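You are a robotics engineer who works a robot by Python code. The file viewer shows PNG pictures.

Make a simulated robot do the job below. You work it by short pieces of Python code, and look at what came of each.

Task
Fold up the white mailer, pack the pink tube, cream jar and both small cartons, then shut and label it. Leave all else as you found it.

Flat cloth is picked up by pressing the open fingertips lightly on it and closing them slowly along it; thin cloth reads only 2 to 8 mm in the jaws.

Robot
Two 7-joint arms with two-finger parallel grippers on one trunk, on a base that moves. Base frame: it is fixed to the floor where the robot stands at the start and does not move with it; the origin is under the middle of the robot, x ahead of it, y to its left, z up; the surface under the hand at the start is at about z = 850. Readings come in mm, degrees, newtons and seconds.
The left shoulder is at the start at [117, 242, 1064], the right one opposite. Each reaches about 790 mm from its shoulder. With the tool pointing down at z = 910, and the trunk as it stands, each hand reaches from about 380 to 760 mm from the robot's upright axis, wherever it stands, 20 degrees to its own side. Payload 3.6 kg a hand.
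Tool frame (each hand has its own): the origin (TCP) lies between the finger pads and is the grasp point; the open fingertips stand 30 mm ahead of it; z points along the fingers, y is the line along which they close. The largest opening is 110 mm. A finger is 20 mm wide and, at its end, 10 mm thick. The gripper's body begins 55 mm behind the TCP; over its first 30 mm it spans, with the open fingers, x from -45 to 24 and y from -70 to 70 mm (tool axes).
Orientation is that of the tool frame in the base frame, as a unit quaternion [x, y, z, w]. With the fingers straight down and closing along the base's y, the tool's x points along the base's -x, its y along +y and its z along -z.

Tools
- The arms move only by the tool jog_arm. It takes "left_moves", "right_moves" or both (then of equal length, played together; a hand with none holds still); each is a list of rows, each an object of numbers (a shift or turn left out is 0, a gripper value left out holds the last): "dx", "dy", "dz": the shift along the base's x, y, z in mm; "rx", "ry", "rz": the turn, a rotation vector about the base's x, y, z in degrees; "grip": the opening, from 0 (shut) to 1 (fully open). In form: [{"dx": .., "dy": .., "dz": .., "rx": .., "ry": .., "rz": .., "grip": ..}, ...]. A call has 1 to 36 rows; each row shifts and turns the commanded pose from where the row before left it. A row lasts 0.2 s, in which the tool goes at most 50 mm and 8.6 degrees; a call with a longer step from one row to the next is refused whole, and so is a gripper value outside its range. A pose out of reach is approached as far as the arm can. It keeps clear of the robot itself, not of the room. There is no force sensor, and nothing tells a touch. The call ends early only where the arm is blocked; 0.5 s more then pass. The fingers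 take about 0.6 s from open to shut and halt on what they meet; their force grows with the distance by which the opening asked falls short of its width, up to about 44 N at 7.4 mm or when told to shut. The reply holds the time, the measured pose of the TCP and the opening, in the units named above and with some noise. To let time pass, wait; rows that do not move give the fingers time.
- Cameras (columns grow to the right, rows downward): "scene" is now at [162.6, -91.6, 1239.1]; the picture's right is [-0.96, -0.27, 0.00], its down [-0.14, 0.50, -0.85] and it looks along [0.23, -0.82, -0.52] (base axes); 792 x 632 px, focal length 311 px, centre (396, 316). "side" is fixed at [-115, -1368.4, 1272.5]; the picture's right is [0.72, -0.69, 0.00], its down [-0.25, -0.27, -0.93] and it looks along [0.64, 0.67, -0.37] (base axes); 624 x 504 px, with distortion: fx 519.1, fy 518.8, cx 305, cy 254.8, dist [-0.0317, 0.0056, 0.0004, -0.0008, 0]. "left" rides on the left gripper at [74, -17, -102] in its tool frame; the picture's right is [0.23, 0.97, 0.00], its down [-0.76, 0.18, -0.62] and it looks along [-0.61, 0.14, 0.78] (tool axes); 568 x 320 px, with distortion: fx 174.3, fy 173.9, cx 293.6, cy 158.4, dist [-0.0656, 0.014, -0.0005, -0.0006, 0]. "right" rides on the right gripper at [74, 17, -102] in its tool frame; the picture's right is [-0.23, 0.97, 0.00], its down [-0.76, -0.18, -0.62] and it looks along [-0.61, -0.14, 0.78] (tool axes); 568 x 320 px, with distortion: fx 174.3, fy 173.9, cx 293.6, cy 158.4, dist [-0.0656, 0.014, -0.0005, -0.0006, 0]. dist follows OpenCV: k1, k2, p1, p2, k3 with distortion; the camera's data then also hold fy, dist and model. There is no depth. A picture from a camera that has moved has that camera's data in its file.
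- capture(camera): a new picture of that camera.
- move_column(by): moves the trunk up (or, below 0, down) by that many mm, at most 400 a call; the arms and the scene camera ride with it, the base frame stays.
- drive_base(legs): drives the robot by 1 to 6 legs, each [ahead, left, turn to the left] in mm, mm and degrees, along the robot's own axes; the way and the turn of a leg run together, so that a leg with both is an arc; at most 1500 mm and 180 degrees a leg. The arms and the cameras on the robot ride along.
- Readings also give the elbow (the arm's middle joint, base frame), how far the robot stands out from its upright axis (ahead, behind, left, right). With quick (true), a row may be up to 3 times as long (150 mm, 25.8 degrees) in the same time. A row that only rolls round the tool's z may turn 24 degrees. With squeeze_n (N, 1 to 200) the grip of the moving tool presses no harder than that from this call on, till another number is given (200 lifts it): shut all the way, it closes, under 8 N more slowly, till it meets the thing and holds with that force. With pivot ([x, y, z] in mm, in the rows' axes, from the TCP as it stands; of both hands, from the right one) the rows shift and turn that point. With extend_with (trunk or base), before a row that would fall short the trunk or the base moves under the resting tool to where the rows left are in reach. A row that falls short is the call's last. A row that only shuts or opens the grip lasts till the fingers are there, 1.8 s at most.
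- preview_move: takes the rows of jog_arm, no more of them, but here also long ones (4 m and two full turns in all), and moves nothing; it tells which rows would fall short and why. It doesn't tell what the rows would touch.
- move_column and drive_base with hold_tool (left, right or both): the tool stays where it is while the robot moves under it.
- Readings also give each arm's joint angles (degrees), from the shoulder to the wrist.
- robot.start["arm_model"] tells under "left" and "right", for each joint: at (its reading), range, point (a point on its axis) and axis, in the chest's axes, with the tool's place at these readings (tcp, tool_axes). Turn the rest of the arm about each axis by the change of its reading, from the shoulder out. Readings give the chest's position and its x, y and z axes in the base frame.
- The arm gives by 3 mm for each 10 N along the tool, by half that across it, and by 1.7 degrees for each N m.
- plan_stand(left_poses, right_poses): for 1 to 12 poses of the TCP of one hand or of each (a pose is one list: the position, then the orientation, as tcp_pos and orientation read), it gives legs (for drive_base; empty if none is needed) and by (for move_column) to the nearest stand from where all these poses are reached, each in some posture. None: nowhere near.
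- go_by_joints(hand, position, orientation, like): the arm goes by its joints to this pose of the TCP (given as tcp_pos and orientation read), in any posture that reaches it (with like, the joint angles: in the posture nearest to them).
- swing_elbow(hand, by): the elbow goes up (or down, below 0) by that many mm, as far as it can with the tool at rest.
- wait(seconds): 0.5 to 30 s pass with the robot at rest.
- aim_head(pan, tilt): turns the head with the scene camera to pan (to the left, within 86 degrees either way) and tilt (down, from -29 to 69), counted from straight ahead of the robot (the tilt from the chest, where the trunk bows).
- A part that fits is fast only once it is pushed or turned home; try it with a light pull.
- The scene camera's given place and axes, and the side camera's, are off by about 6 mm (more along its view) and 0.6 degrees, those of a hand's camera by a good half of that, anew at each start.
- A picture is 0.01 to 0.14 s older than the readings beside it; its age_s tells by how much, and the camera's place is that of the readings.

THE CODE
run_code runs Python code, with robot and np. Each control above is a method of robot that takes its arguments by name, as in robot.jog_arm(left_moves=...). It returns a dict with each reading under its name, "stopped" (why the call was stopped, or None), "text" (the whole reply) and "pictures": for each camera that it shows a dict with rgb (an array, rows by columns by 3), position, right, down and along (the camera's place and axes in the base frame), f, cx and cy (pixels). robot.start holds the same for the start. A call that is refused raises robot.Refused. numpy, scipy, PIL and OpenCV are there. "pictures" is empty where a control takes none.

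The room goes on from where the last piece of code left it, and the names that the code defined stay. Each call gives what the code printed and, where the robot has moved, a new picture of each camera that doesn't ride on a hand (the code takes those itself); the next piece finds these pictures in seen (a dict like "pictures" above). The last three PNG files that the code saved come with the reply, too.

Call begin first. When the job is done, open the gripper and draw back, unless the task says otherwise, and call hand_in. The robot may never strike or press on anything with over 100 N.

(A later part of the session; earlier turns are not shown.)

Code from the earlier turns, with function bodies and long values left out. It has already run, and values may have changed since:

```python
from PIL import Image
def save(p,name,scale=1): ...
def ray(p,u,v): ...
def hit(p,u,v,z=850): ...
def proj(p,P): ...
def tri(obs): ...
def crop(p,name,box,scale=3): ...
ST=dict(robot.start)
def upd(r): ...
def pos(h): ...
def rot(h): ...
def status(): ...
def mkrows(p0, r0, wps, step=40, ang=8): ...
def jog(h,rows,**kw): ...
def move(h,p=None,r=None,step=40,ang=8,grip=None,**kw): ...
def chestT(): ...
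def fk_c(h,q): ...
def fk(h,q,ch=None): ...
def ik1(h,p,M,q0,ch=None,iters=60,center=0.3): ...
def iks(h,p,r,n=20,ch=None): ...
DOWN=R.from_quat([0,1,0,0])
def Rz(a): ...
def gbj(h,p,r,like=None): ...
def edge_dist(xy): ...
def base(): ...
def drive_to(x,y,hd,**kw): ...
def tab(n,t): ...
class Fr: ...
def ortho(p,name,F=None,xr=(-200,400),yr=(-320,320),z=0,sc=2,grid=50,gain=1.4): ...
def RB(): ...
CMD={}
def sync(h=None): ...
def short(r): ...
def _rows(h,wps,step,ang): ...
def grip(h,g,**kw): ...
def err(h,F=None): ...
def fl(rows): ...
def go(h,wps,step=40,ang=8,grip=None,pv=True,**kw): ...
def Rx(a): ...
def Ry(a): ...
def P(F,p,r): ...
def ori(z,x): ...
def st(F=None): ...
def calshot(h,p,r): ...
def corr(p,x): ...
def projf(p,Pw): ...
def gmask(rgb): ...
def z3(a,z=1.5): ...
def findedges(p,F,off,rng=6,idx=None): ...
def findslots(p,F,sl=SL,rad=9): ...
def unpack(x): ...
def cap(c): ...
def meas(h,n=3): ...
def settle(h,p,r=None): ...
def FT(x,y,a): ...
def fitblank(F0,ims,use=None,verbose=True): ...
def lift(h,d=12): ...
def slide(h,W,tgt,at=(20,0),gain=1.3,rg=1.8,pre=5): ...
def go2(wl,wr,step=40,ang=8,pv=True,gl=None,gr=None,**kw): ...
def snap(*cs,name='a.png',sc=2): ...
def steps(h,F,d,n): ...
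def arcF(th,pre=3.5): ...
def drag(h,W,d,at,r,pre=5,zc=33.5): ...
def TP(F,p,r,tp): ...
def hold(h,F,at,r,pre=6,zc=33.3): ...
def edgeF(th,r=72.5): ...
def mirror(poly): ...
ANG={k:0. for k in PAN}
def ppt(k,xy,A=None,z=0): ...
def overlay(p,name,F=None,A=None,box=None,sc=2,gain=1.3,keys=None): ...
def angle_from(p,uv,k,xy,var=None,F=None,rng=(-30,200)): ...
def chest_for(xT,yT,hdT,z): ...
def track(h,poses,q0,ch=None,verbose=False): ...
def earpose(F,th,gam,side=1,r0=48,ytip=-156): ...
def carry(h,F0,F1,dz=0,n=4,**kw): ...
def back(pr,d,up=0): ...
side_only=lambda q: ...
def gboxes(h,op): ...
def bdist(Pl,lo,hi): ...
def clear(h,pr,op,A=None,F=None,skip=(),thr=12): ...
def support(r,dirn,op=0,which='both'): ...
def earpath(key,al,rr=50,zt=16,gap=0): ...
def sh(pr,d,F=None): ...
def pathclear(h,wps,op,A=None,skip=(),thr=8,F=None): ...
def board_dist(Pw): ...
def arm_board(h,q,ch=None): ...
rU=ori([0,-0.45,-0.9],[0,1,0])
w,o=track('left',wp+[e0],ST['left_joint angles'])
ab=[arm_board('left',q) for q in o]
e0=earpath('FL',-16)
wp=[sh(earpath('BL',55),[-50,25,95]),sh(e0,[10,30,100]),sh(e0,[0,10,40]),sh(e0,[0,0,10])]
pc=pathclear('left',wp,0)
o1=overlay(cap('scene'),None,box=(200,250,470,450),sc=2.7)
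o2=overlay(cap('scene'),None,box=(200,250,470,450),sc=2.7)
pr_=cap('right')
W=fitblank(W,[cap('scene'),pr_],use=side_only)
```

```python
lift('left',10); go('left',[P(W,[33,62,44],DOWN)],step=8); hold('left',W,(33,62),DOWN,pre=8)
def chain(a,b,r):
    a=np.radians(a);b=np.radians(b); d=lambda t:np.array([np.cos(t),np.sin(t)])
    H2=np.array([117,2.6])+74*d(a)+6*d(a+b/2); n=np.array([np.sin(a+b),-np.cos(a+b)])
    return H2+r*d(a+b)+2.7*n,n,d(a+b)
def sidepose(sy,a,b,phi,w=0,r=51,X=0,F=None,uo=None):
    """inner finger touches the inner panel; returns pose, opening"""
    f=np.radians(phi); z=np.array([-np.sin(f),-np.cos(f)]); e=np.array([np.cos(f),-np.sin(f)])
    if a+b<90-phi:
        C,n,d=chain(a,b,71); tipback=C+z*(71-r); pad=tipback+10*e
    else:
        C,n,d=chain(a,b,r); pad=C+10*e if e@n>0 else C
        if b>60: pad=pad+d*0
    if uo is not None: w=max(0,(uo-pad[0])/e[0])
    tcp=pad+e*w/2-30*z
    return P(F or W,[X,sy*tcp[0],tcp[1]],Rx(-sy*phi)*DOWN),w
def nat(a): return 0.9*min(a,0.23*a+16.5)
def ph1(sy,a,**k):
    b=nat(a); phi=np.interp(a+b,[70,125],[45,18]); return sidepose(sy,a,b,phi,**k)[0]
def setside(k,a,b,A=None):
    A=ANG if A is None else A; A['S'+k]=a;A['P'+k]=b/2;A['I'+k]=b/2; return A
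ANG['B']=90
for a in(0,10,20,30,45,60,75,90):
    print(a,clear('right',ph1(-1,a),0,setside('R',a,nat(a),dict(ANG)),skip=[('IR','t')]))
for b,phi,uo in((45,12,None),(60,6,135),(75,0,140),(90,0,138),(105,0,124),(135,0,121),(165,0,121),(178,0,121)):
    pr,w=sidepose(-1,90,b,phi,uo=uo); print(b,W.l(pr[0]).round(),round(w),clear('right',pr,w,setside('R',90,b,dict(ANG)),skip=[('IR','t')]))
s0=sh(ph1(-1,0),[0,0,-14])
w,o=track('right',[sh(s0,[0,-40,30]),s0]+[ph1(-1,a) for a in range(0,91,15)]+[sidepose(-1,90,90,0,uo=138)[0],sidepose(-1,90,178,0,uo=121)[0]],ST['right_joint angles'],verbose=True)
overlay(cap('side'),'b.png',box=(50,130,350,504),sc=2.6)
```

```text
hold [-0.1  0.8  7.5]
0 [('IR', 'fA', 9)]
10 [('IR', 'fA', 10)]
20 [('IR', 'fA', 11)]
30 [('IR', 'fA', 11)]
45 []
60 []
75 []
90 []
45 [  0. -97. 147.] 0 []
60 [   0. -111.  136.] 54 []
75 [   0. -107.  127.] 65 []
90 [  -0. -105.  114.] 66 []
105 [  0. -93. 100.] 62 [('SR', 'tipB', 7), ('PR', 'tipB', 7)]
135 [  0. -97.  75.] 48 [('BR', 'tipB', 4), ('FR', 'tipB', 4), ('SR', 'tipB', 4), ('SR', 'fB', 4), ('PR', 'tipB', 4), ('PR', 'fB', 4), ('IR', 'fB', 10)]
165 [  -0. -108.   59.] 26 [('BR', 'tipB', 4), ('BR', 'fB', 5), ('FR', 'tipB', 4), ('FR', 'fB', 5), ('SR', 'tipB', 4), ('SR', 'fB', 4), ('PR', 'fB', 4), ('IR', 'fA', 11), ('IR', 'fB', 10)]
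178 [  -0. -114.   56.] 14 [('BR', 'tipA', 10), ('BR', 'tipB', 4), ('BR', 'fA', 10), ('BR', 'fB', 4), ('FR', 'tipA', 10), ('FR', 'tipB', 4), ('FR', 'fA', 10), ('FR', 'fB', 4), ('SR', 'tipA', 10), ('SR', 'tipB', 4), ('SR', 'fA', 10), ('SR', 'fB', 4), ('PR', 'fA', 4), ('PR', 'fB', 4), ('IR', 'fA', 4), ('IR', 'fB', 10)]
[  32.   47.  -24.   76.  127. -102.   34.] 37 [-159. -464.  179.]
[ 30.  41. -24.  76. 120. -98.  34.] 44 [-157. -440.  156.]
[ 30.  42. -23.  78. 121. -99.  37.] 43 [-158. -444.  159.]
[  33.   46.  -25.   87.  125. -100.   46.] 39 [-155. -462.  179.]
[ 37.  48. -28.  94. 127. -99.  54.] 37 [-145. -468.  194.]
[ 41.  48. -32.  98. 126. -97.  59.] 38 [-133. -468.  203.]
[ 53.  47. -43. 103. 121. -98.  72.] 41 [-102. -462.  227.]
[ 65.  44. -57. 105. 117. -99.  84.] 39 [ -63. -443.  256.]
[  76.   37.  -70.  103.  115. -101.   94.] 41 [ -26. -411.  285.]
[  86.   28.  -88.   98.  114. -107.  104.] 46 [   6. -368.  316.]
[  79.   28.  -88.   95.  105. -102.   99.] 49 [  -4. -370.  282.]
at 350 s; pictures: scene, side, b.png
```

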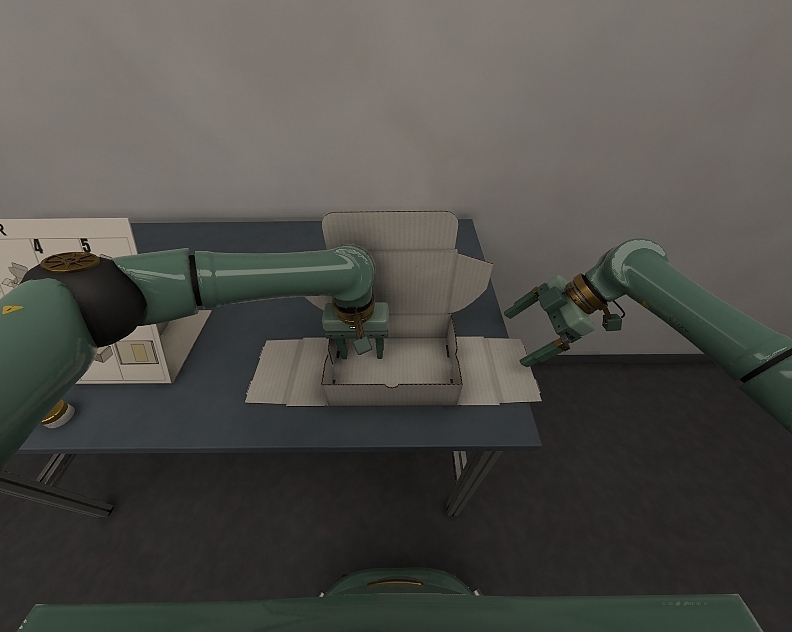

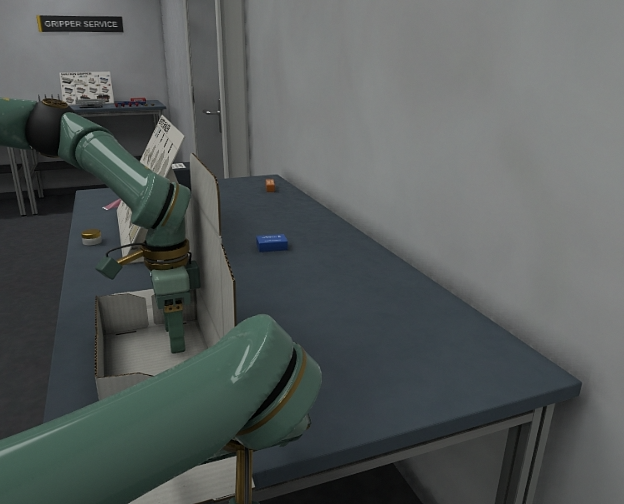

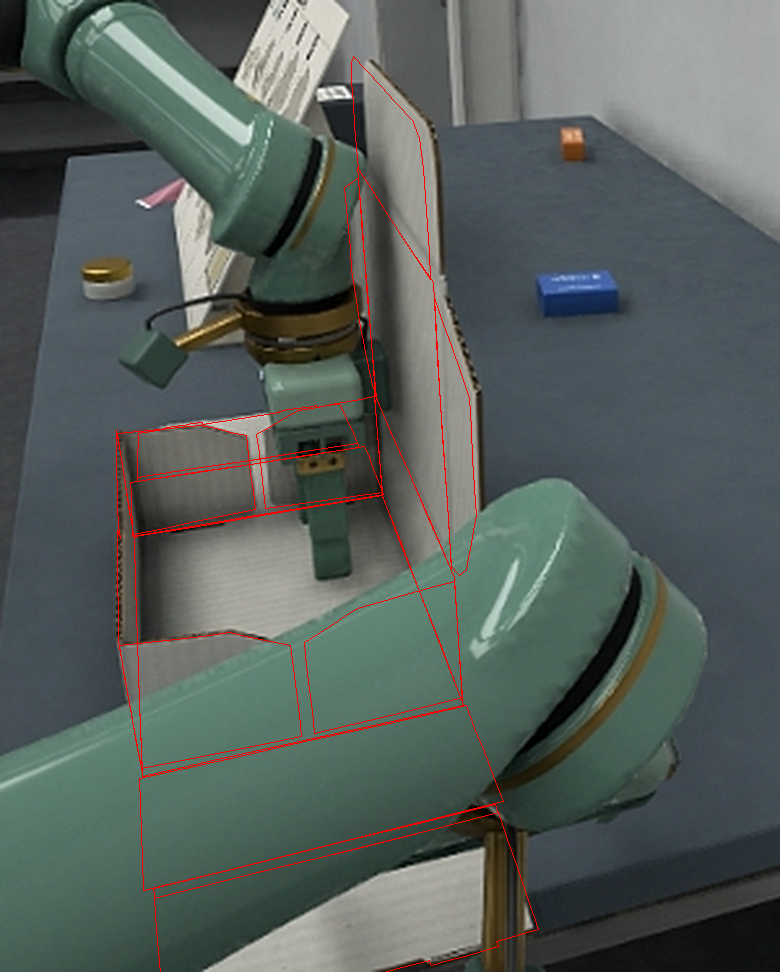

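```python
ANG['B']=88.3
W=fitblank(W,[cap('scene'),cap('right')],use=side_only)
wp=[sh(s0,[0,-45,90]),sh(s0,[0,-35,0])]
grip('right',0)
pc=pathclear('right',wp,0); print(pc); assert not pc
go('right',wp); settle('right',*sh(s0,[0,-12,0])); go('right',[s0],step=8)
def views(h,box=(330,220,620,440),name='a.png'):
    o1=overlay(cap('scene'),None,box=box,sc=2.6); o2=overlay(cap(h),None,sc=1.4)
    H=max(o1.height,o2.height); im=Image.new('RGB',(o1.width+o2.width,H)); im.paste(o1,(0,0)); im.paste(o2,(o1.width,0)); im.save(name)
go('right',[ph1(-1,a) for a in range(0,31,3)],step=10)
setside('R',30,nat(30)); views('right')
go('right',[ph1(-1,a) for a in range(34,63,4)],step=12)
setside('R',62,nat(62)); views('right',name='b.png'); st(W)
```

```text
blank at T [135.8  -2.7] -1.03 [(35, 3), (19, 1)] med 0.35
{}
left tcp [31.3 62.3 32.7] z [ 0. -0. -1.] x [-1.   -0.01 -0.  ] open 60.0 J [  87   16 -102   80  108  -88   90] err [0.2 0.7 7.4] [-0.1 -0.1 -0. ]
right tcp [  -0.9 -181.1  144.2] z [ 0.    0.57 -0.82] x [-1.  0.  0.] open 0.0 J [ 70  54 -67 104 123 -82  68] err [-0.9  0.6  0.8] [-0.5  0.1 -0.2]
chest [-432.  -10.  370.] t 362.4
at 362 s; pictures: scene, side, a.png, b.png
```

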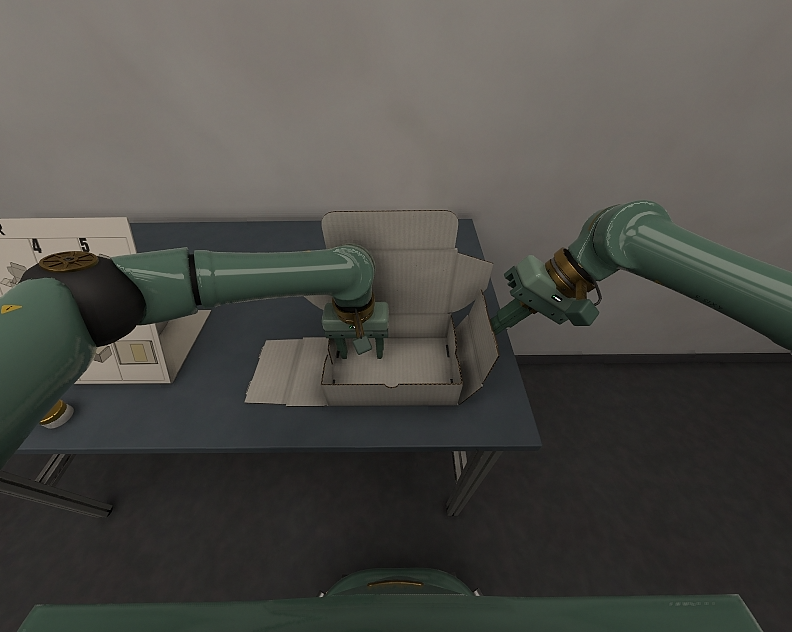

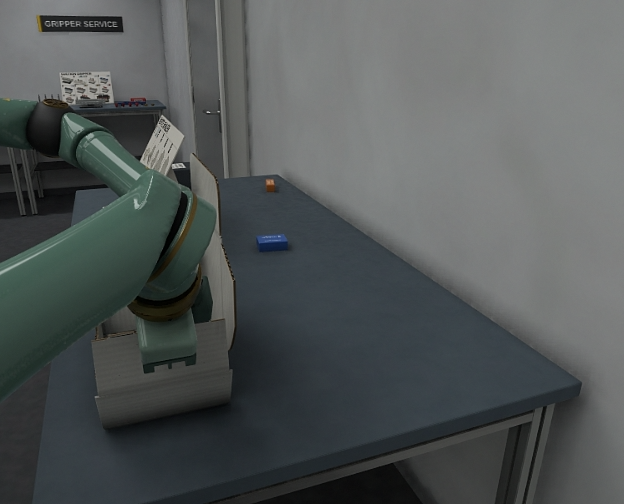

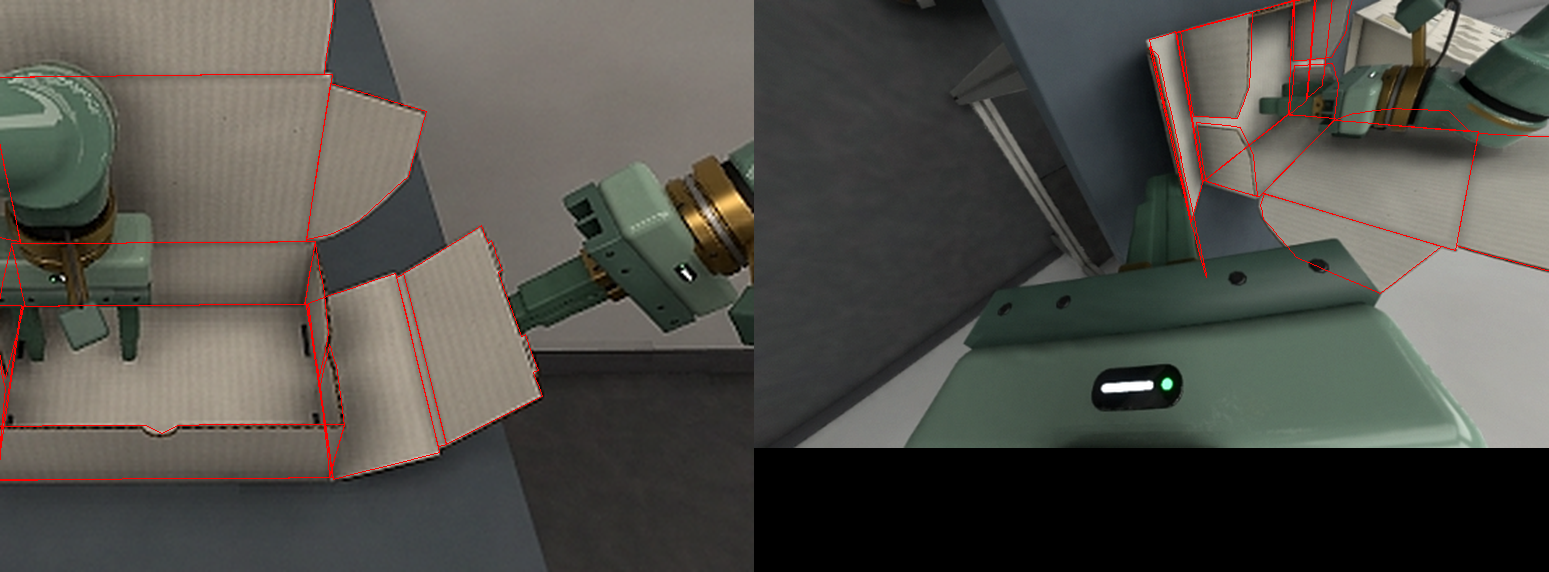

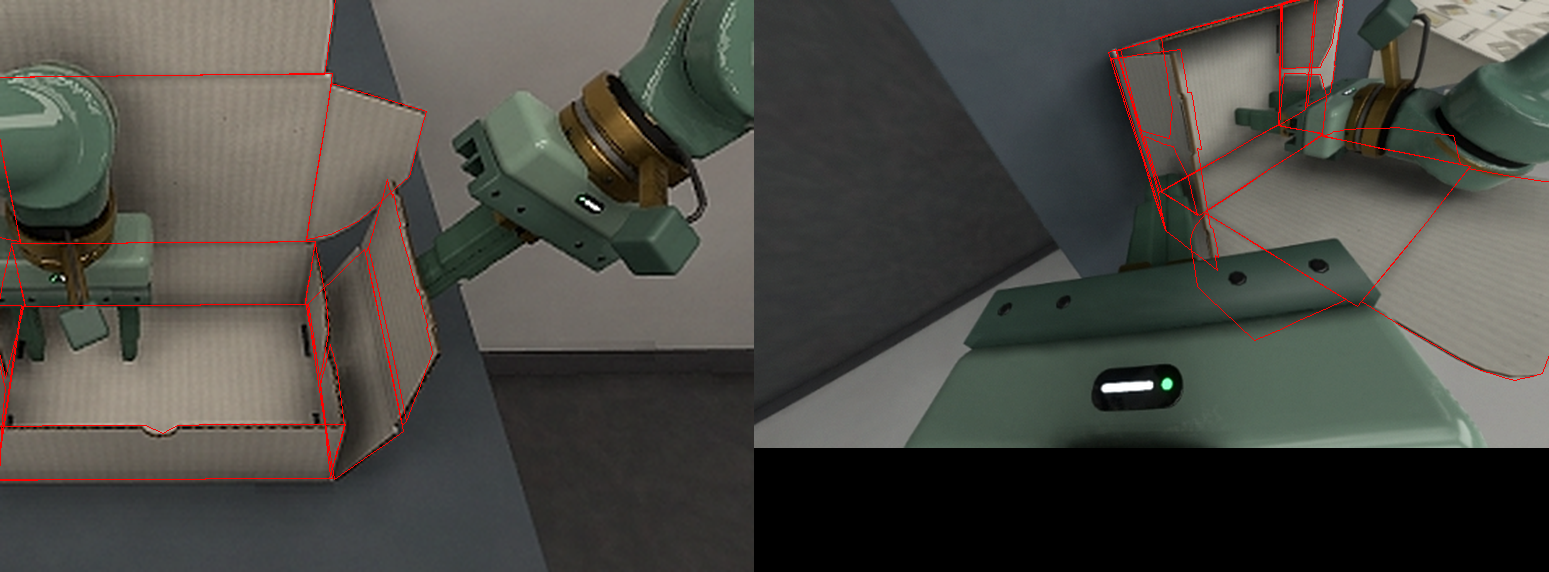

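```python
go('right',[ph1(-1,a) for a in range(66,91,4)],step=12)
setside('R',90,nat(90)); views('right')
def sidestep(h,sy,b,phi,uo,w0,r=51,a=90):
    pr,w=sidepose(sy,a,b,phi,uo=uo,r=r)
    if w>w0+3:   # opening: jaws and arm together, slowly
        rows=fl(_rows(h,[pr],5,3)); n=len(rows); k=max(1,int((w-w0)/3.5)); 
        for i,x in enumerate(rows): x['grip']=float((w0+(w-w0)*np.floor((i+1)*min(k,n)/n)/min(k,n))/110)
        r_=upd(robot.jog_arm(**{h+'_moves':rows})); assert not short(r_); CMD[h]=pr
    else:
        go(h,[pr],step=6,pv=False)
        if w<w0-3: grip(h,w/110)
        else: w=w0
    return w
go('right',[sidepose(-1,90,40,14)[0],sidepose(-1,90,48,10)[0]],step=8)
w=sidestep('right',-1,62,5,138,0); print(w,ST['right_opening'])
w=sidestep('right',-1,75,0,140,w); print(w,ST['right_opening'])
setside('R',90,75); views('right',name='b.png'); st(W)
```

```text
58.11216983559443 58.5
65.21597429301801 65.9
left tcp [31.3 62.2 32.7] z [ 0. -0. -1.] x [-1.   -0.01 -0.  ] open 60.0 J [  87   16 -102   80  108  -88   90] err [0.2 0.6 7.4] [-0.1 -0.1 -0. ]
right tcp [   1.1 -107.3  129.8] z [-0. -0. -1.] x [-1.    0.01  0.  ] open 65.9 J [  90   28  -90   99  117 -106  105] err [1.1 0.  2.6] [-0.   0.1 -0.3]
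chest [-432.  -10.  370.] t 367.3
at 367 s; pictures: scene, side, a.png, b.png
```

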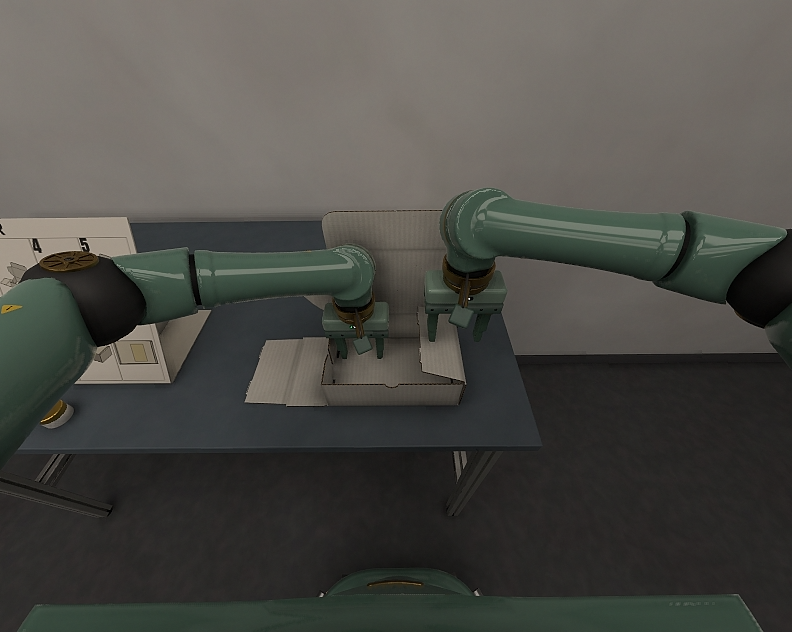

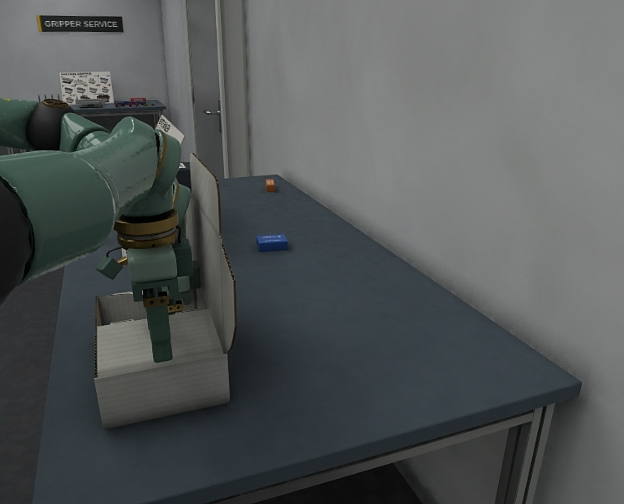

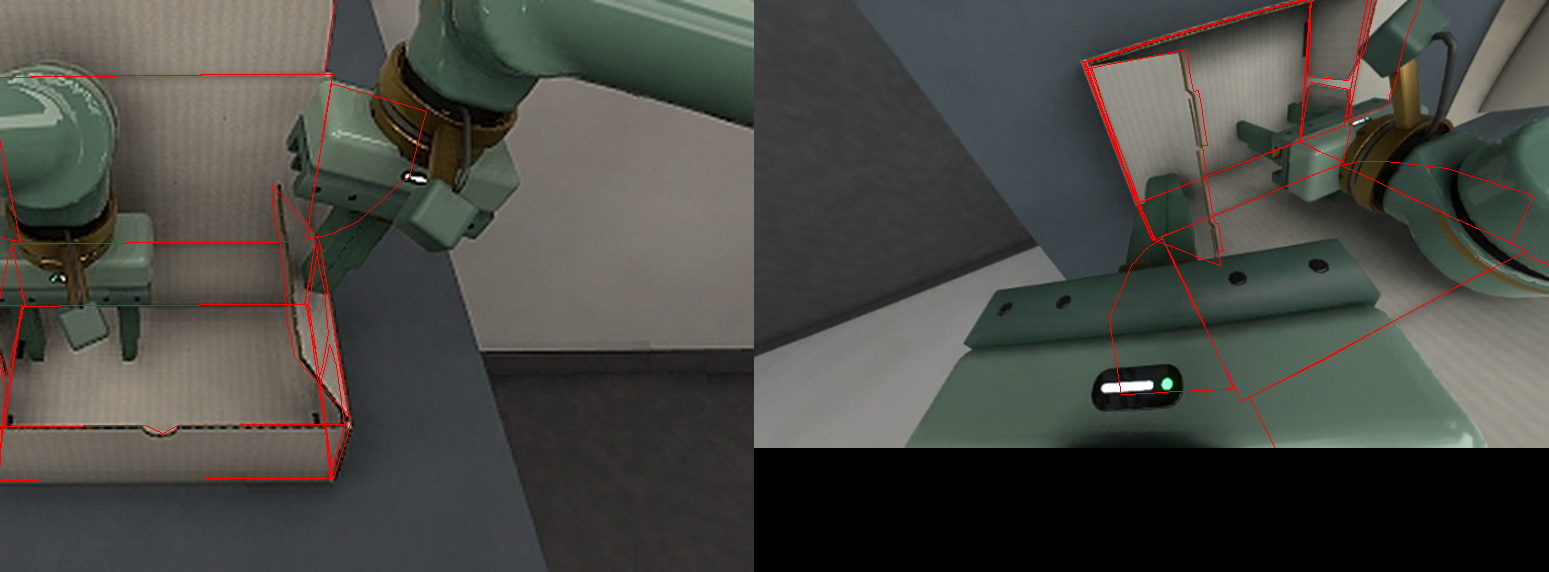

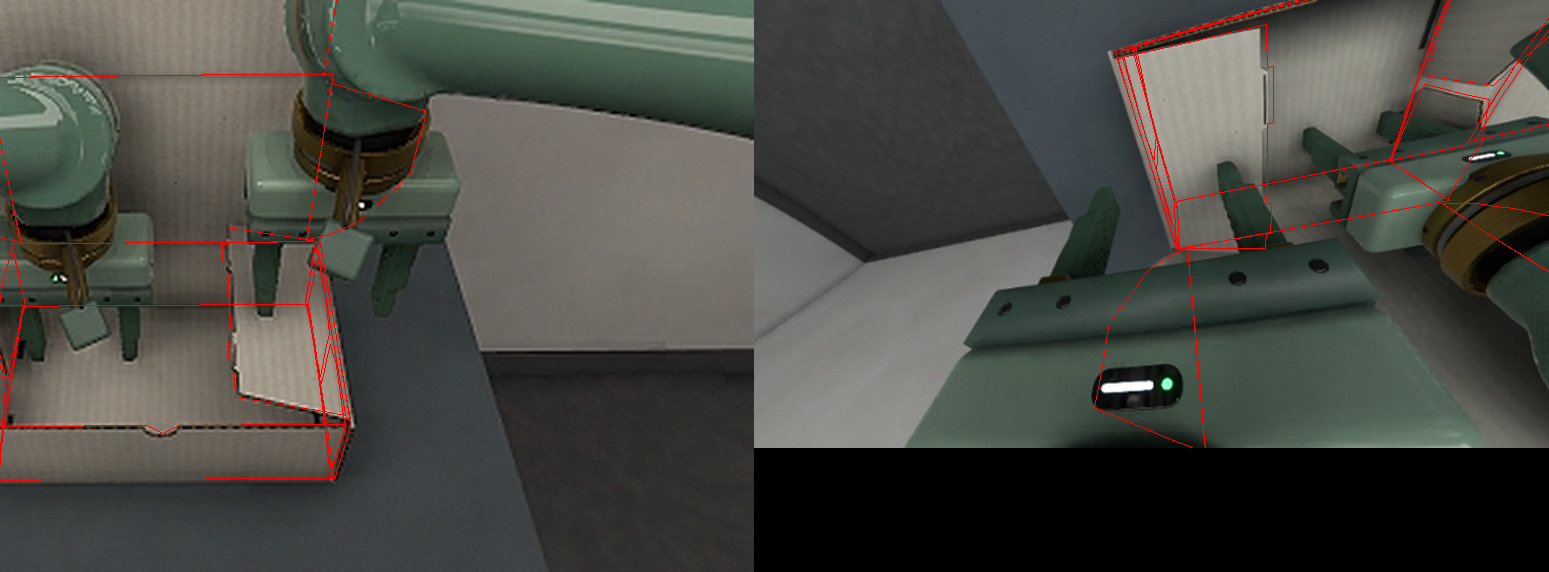

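```python
def hold_w(h,sy,b,w,r=51,a=90,step=5):
    pr,_=sidepose(sy,a,b,0,w=w,r=r); go(h,[pr],step=step,pv=False); return pr
hold_w('right',-1,90,w); hold_w('right',-1,104,w)
setside('R',90,104); views('right'); print(err('right',W))
w=sidestep('right',-1,110,0,123,w); print(w,ST['right_opening'])
w=sidestep('right',-1,122,0,122,w); print(w,ST['right_opening'])
setside('R',90,122); views('right',name='b.png'); st(W)
```

```text
(array([1.4, 0.1, 2.8]), array([-0.1,  0.1, -0.2]))
59.76269031279458 59.5
54.92895316024375 54.6
left tcp [31.3 62.2 32.7] z [ 0. -0. -1.] x [-1.   -0.01 -0.  ] open 60.0 J [  87   16 -102   80  108  -87   90] err [0.2 0.6 7.4] [-0.1 -0.1 -0. ]
right tcp [  1.4 -94.2  87.5] z [ 0.   -0.01 -1.  ] x [-1.    0.01 -0.  ] open 54.6 J [  85   26  -91   96  111 -103  104] err [1.4 0.4 2.7] [-0.6 -0.1 -0.3]
chest [-432.  -10.  370.] t 371.9
at 372 s; pictures: scene, side, a.png, b.png
```

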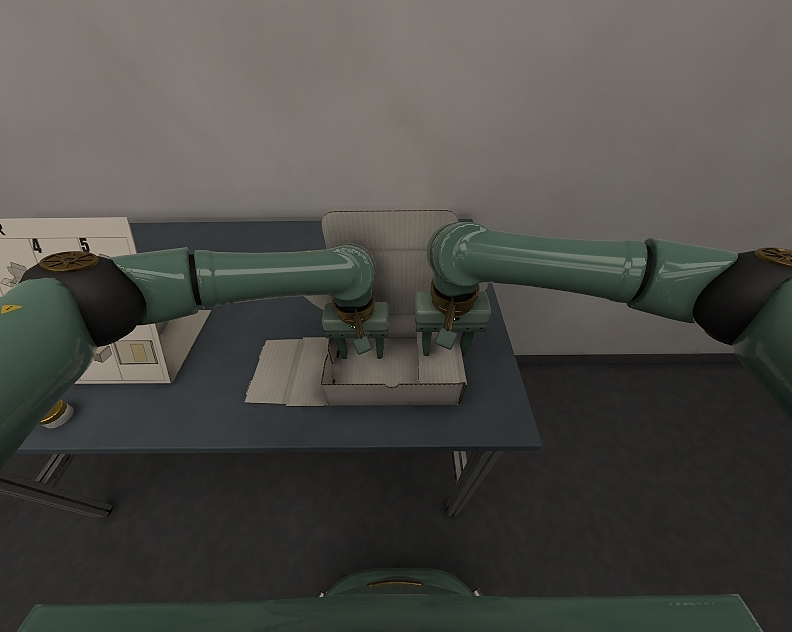

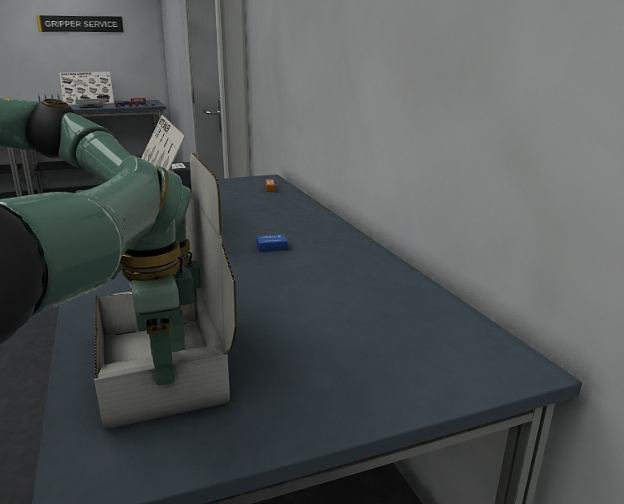

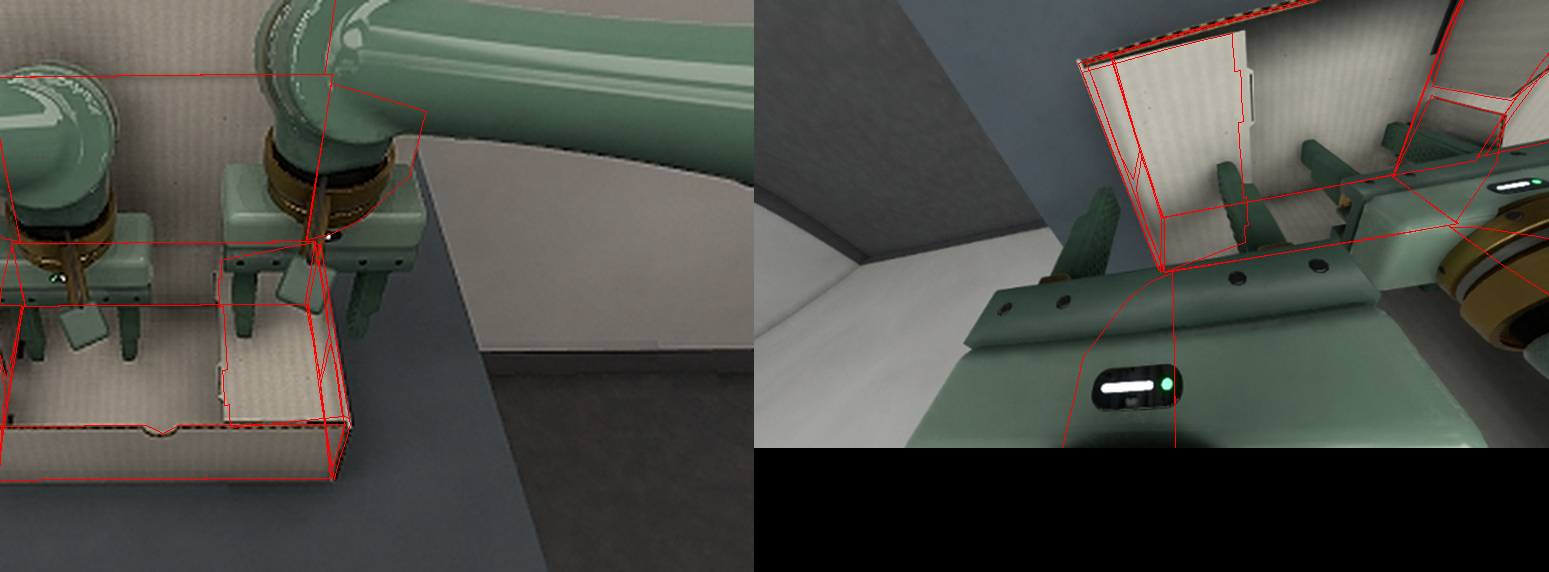

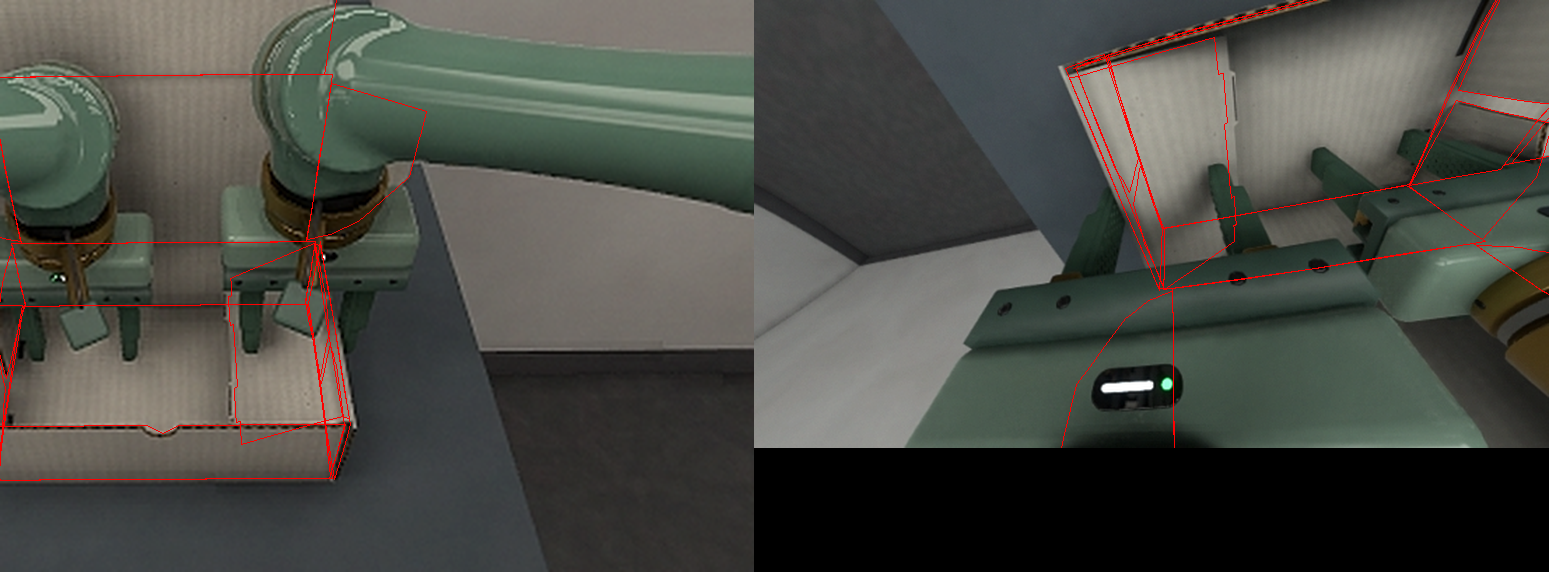

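```python
CMD['right']=(CMD['right'][0]+[0,0,2.5],CMD['right'][1])
for b in(131,139,146,153,160):
    w=sidestep('right',-1,b,0,121.3,w); print(b,round(w,1),ST['right_opening'],*err('right',W))
setside('R',90,160); views('right')
w=sidestep('right',-1,167,0,121,w); print(round(w,1),ST['right_opening'],*err('right',W))
setside('R',90,167); views('right',name='b.png')
```

```text
131 50.0 50.8 [-0.5  0.9 -0.6] [-0.3 -0.3 -0.4]
139 45.4 45.7 [-0.5 -0.7 -0.3] [-0.4 -0.3 -0.1]
146 40.8 41.1 [ 0.7  0.7 -1.2] [ 0.1  0.1 -0.3]
153 35.7 36.0 [-0.1  0.4  0.5] [-0.4  0.2 -0.2]
160 30.2 30.2 [0.6 1.3 0.6] [-0.2 -0.  -0.2]
24.1 20.7 [ 0.8 -0.  -0.3] [ 0.5 -0.2  0. ]
at 380 s; pictures: scene, side, a.png, b.png
```

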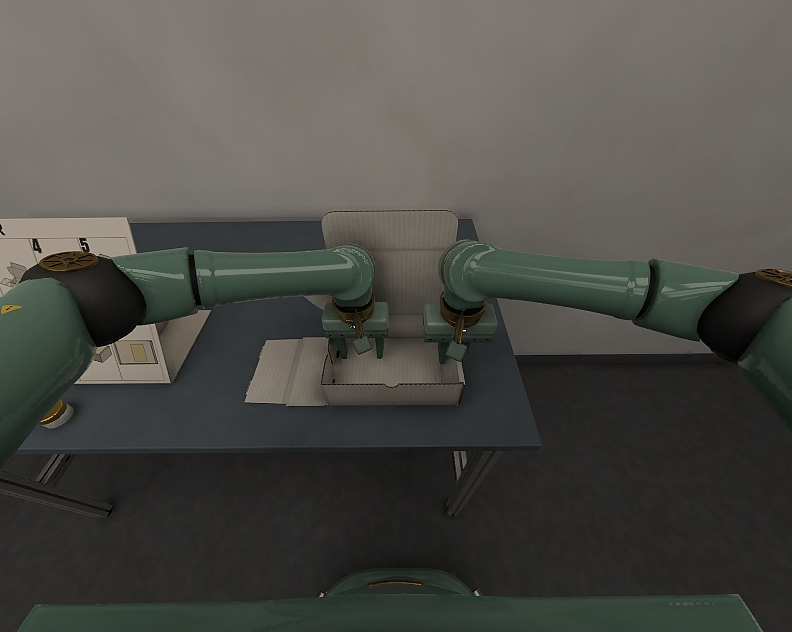

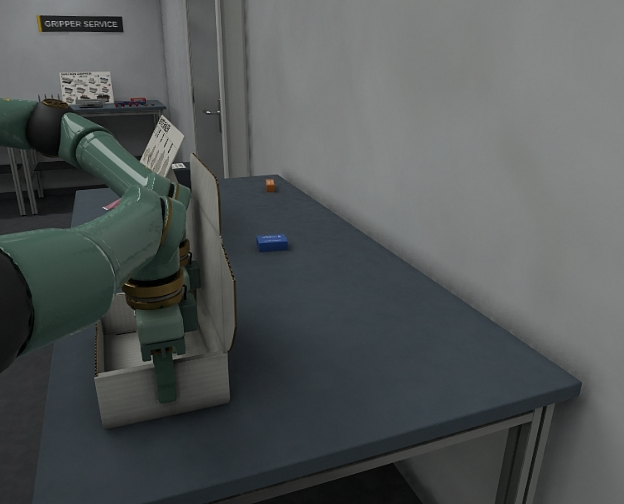

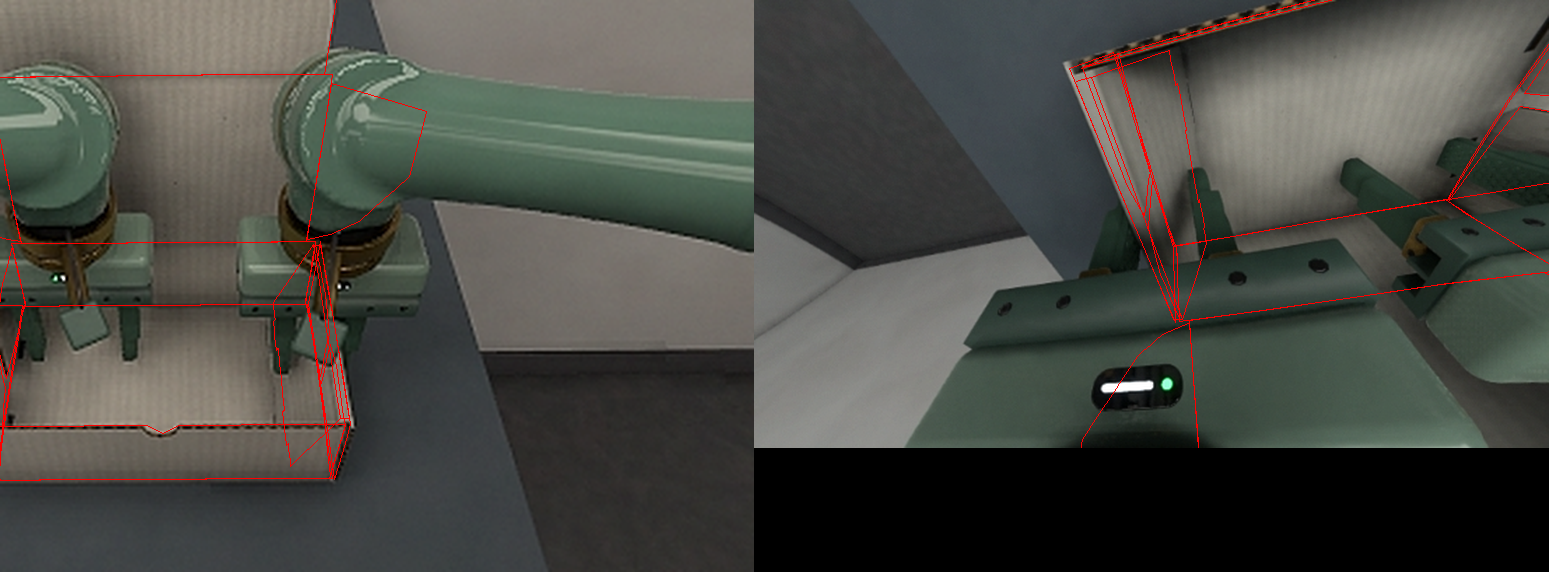

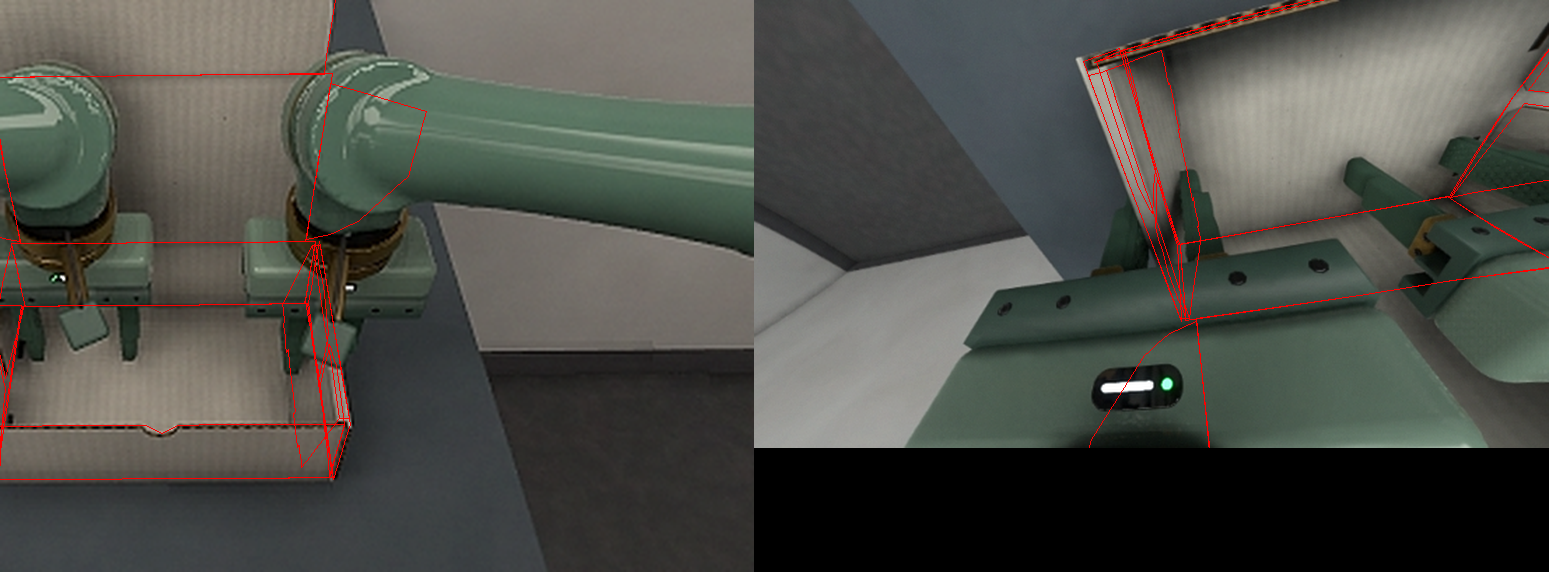

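```python
go('right',[P(W,[0,-112,56],DOWN)],step=3,pv=False); print(grip('right',17.5/110),*err('right',W))
go('right',[P(W,[0,-114.3,56],DOWN)],step=3,pv=False); print(grip('right',0,squeeze_n=25),*err('right',W))
upd(robot.wait(seconds=0.5)); print(ST['right_opening'])
setside('R',90,180); views('right'); save(cap('right'),'b.png',2.4)
```

```text
20.6 [1.5 1.  2.2] [ 0.7 -0.2 -0.1]
17.7 [1.5 3.5 1.8] [ 1.  -0.3 -0.1]
17.5
at 383 s; pictures: scene, side, a.png, b.png
```

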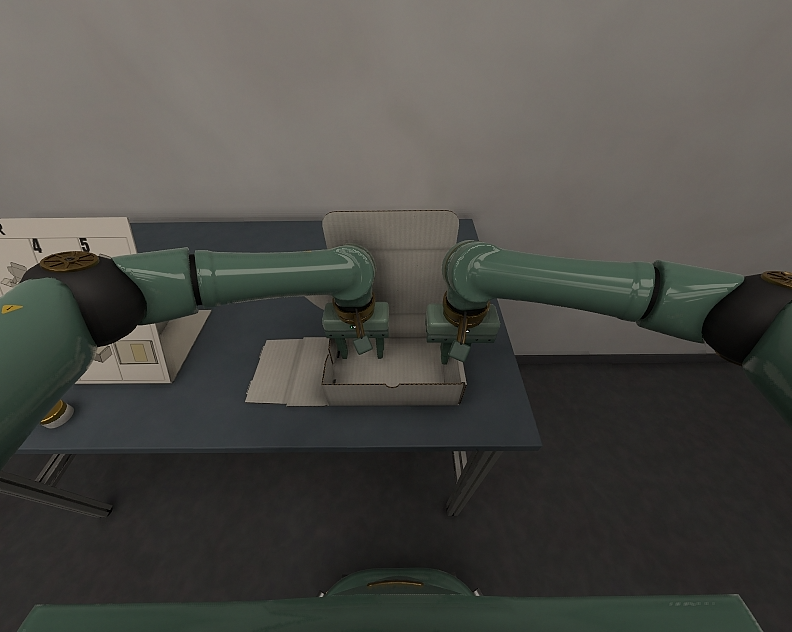

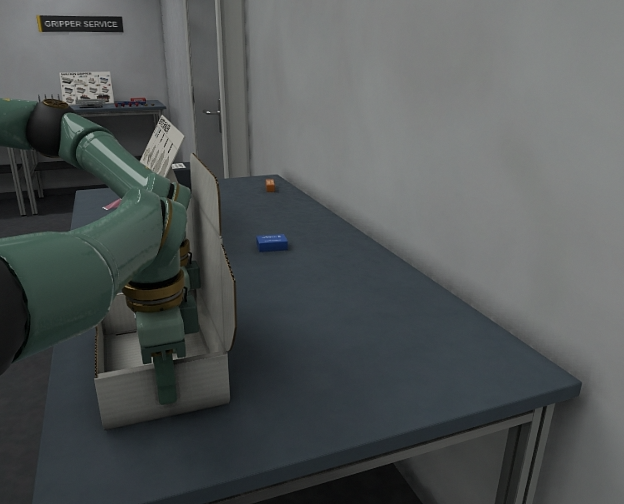

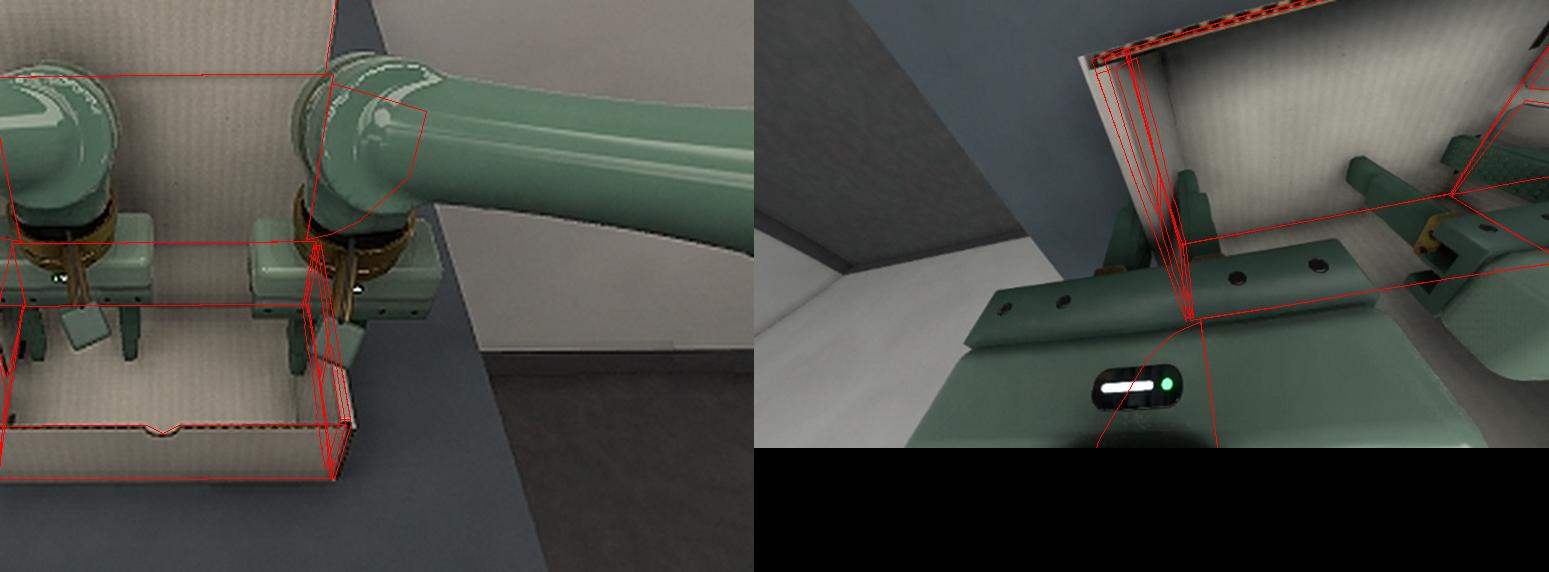

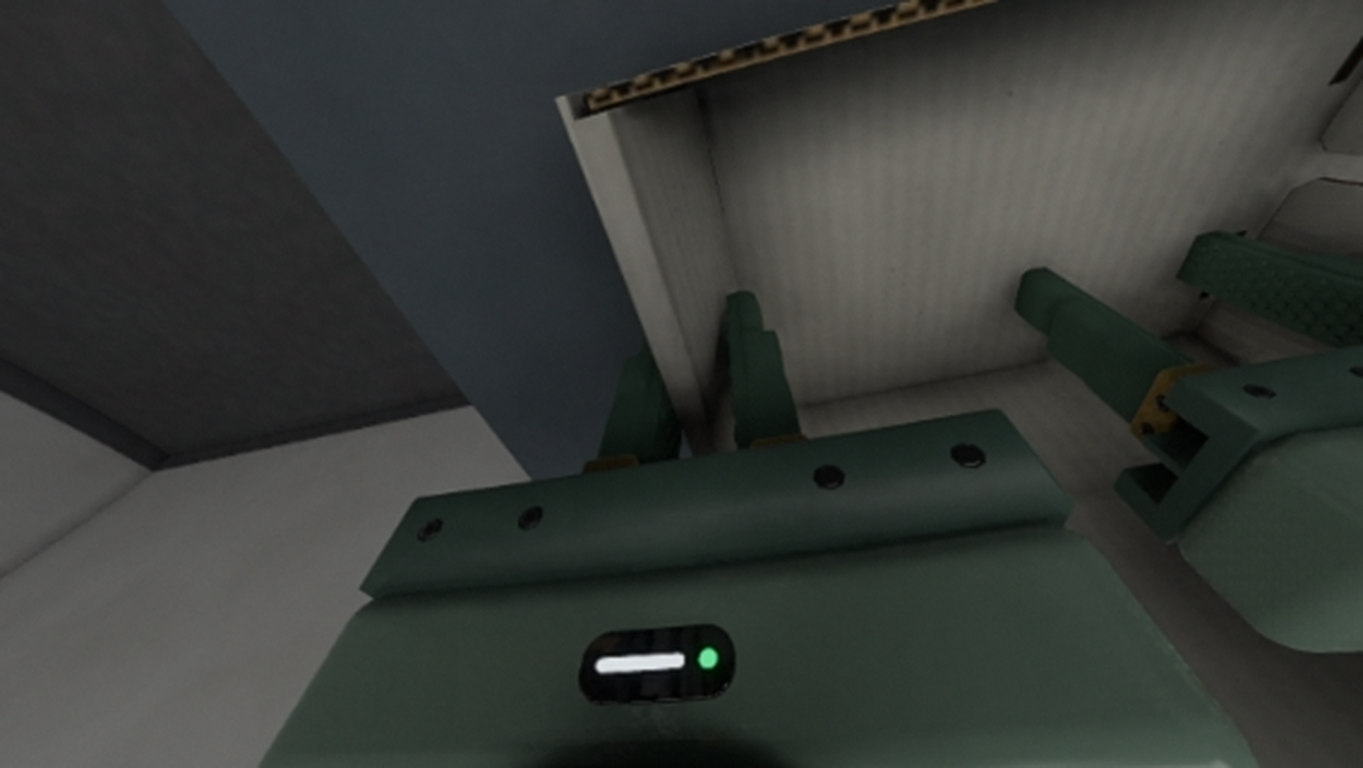

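```python
pr_=cap('right')
def hl(p,uv,z,sc=1,F=None): F=F or W; return F.l(hit(p,uv[0]/sc-0.5+0.5/sc,uv[1]/sc-0.5+0.5/sc,850+z)).round(1)
for n,uv,z in(('foot1',(706,125),2.6),('foot2',(728,255),2.6),('spine out',(558,100),79),('spine out2',(655,345),79),('spine in',(608,113),79),('spine in2',(685,350),79),('front end',(586,105),75),('slotL',(1340,75),2.6),('backcrease',(810,405),2.6)): print(n,hl(pr_,uv,z,2.4))
W0=W; Wn=fitblank(W,[cap('scene'),cap('side')],use=lambda q: abs(q[0])<75 and q[1]>195)
crop(pr_,'a.png',(220,20,350,190),6); crop(cap('side'),'b.png',(80,300,260,440),6)
```

```text
foot1 [-59.5 -97.1   2.6]
foot2 [-13.5 -99.3   2.6]
spine out [ -78.1 -119.2   79. ]
spine out2 [ -27.1 -118.5   79. ]
spine in [ -74.2 -111.8   79. ]
spine in2 [ -24. -112.   79.]
front end [ -76.2 -115.9   75. ]
slotL [-27.3 107.6   2.6]
backcrease [ 74.9 -74.4   2.6]
blank at T [138.7  -2.6] -0.36 [(19, 2), (4, 0)] med 0.25
at 383 s; pictures: a.png, b.png
```

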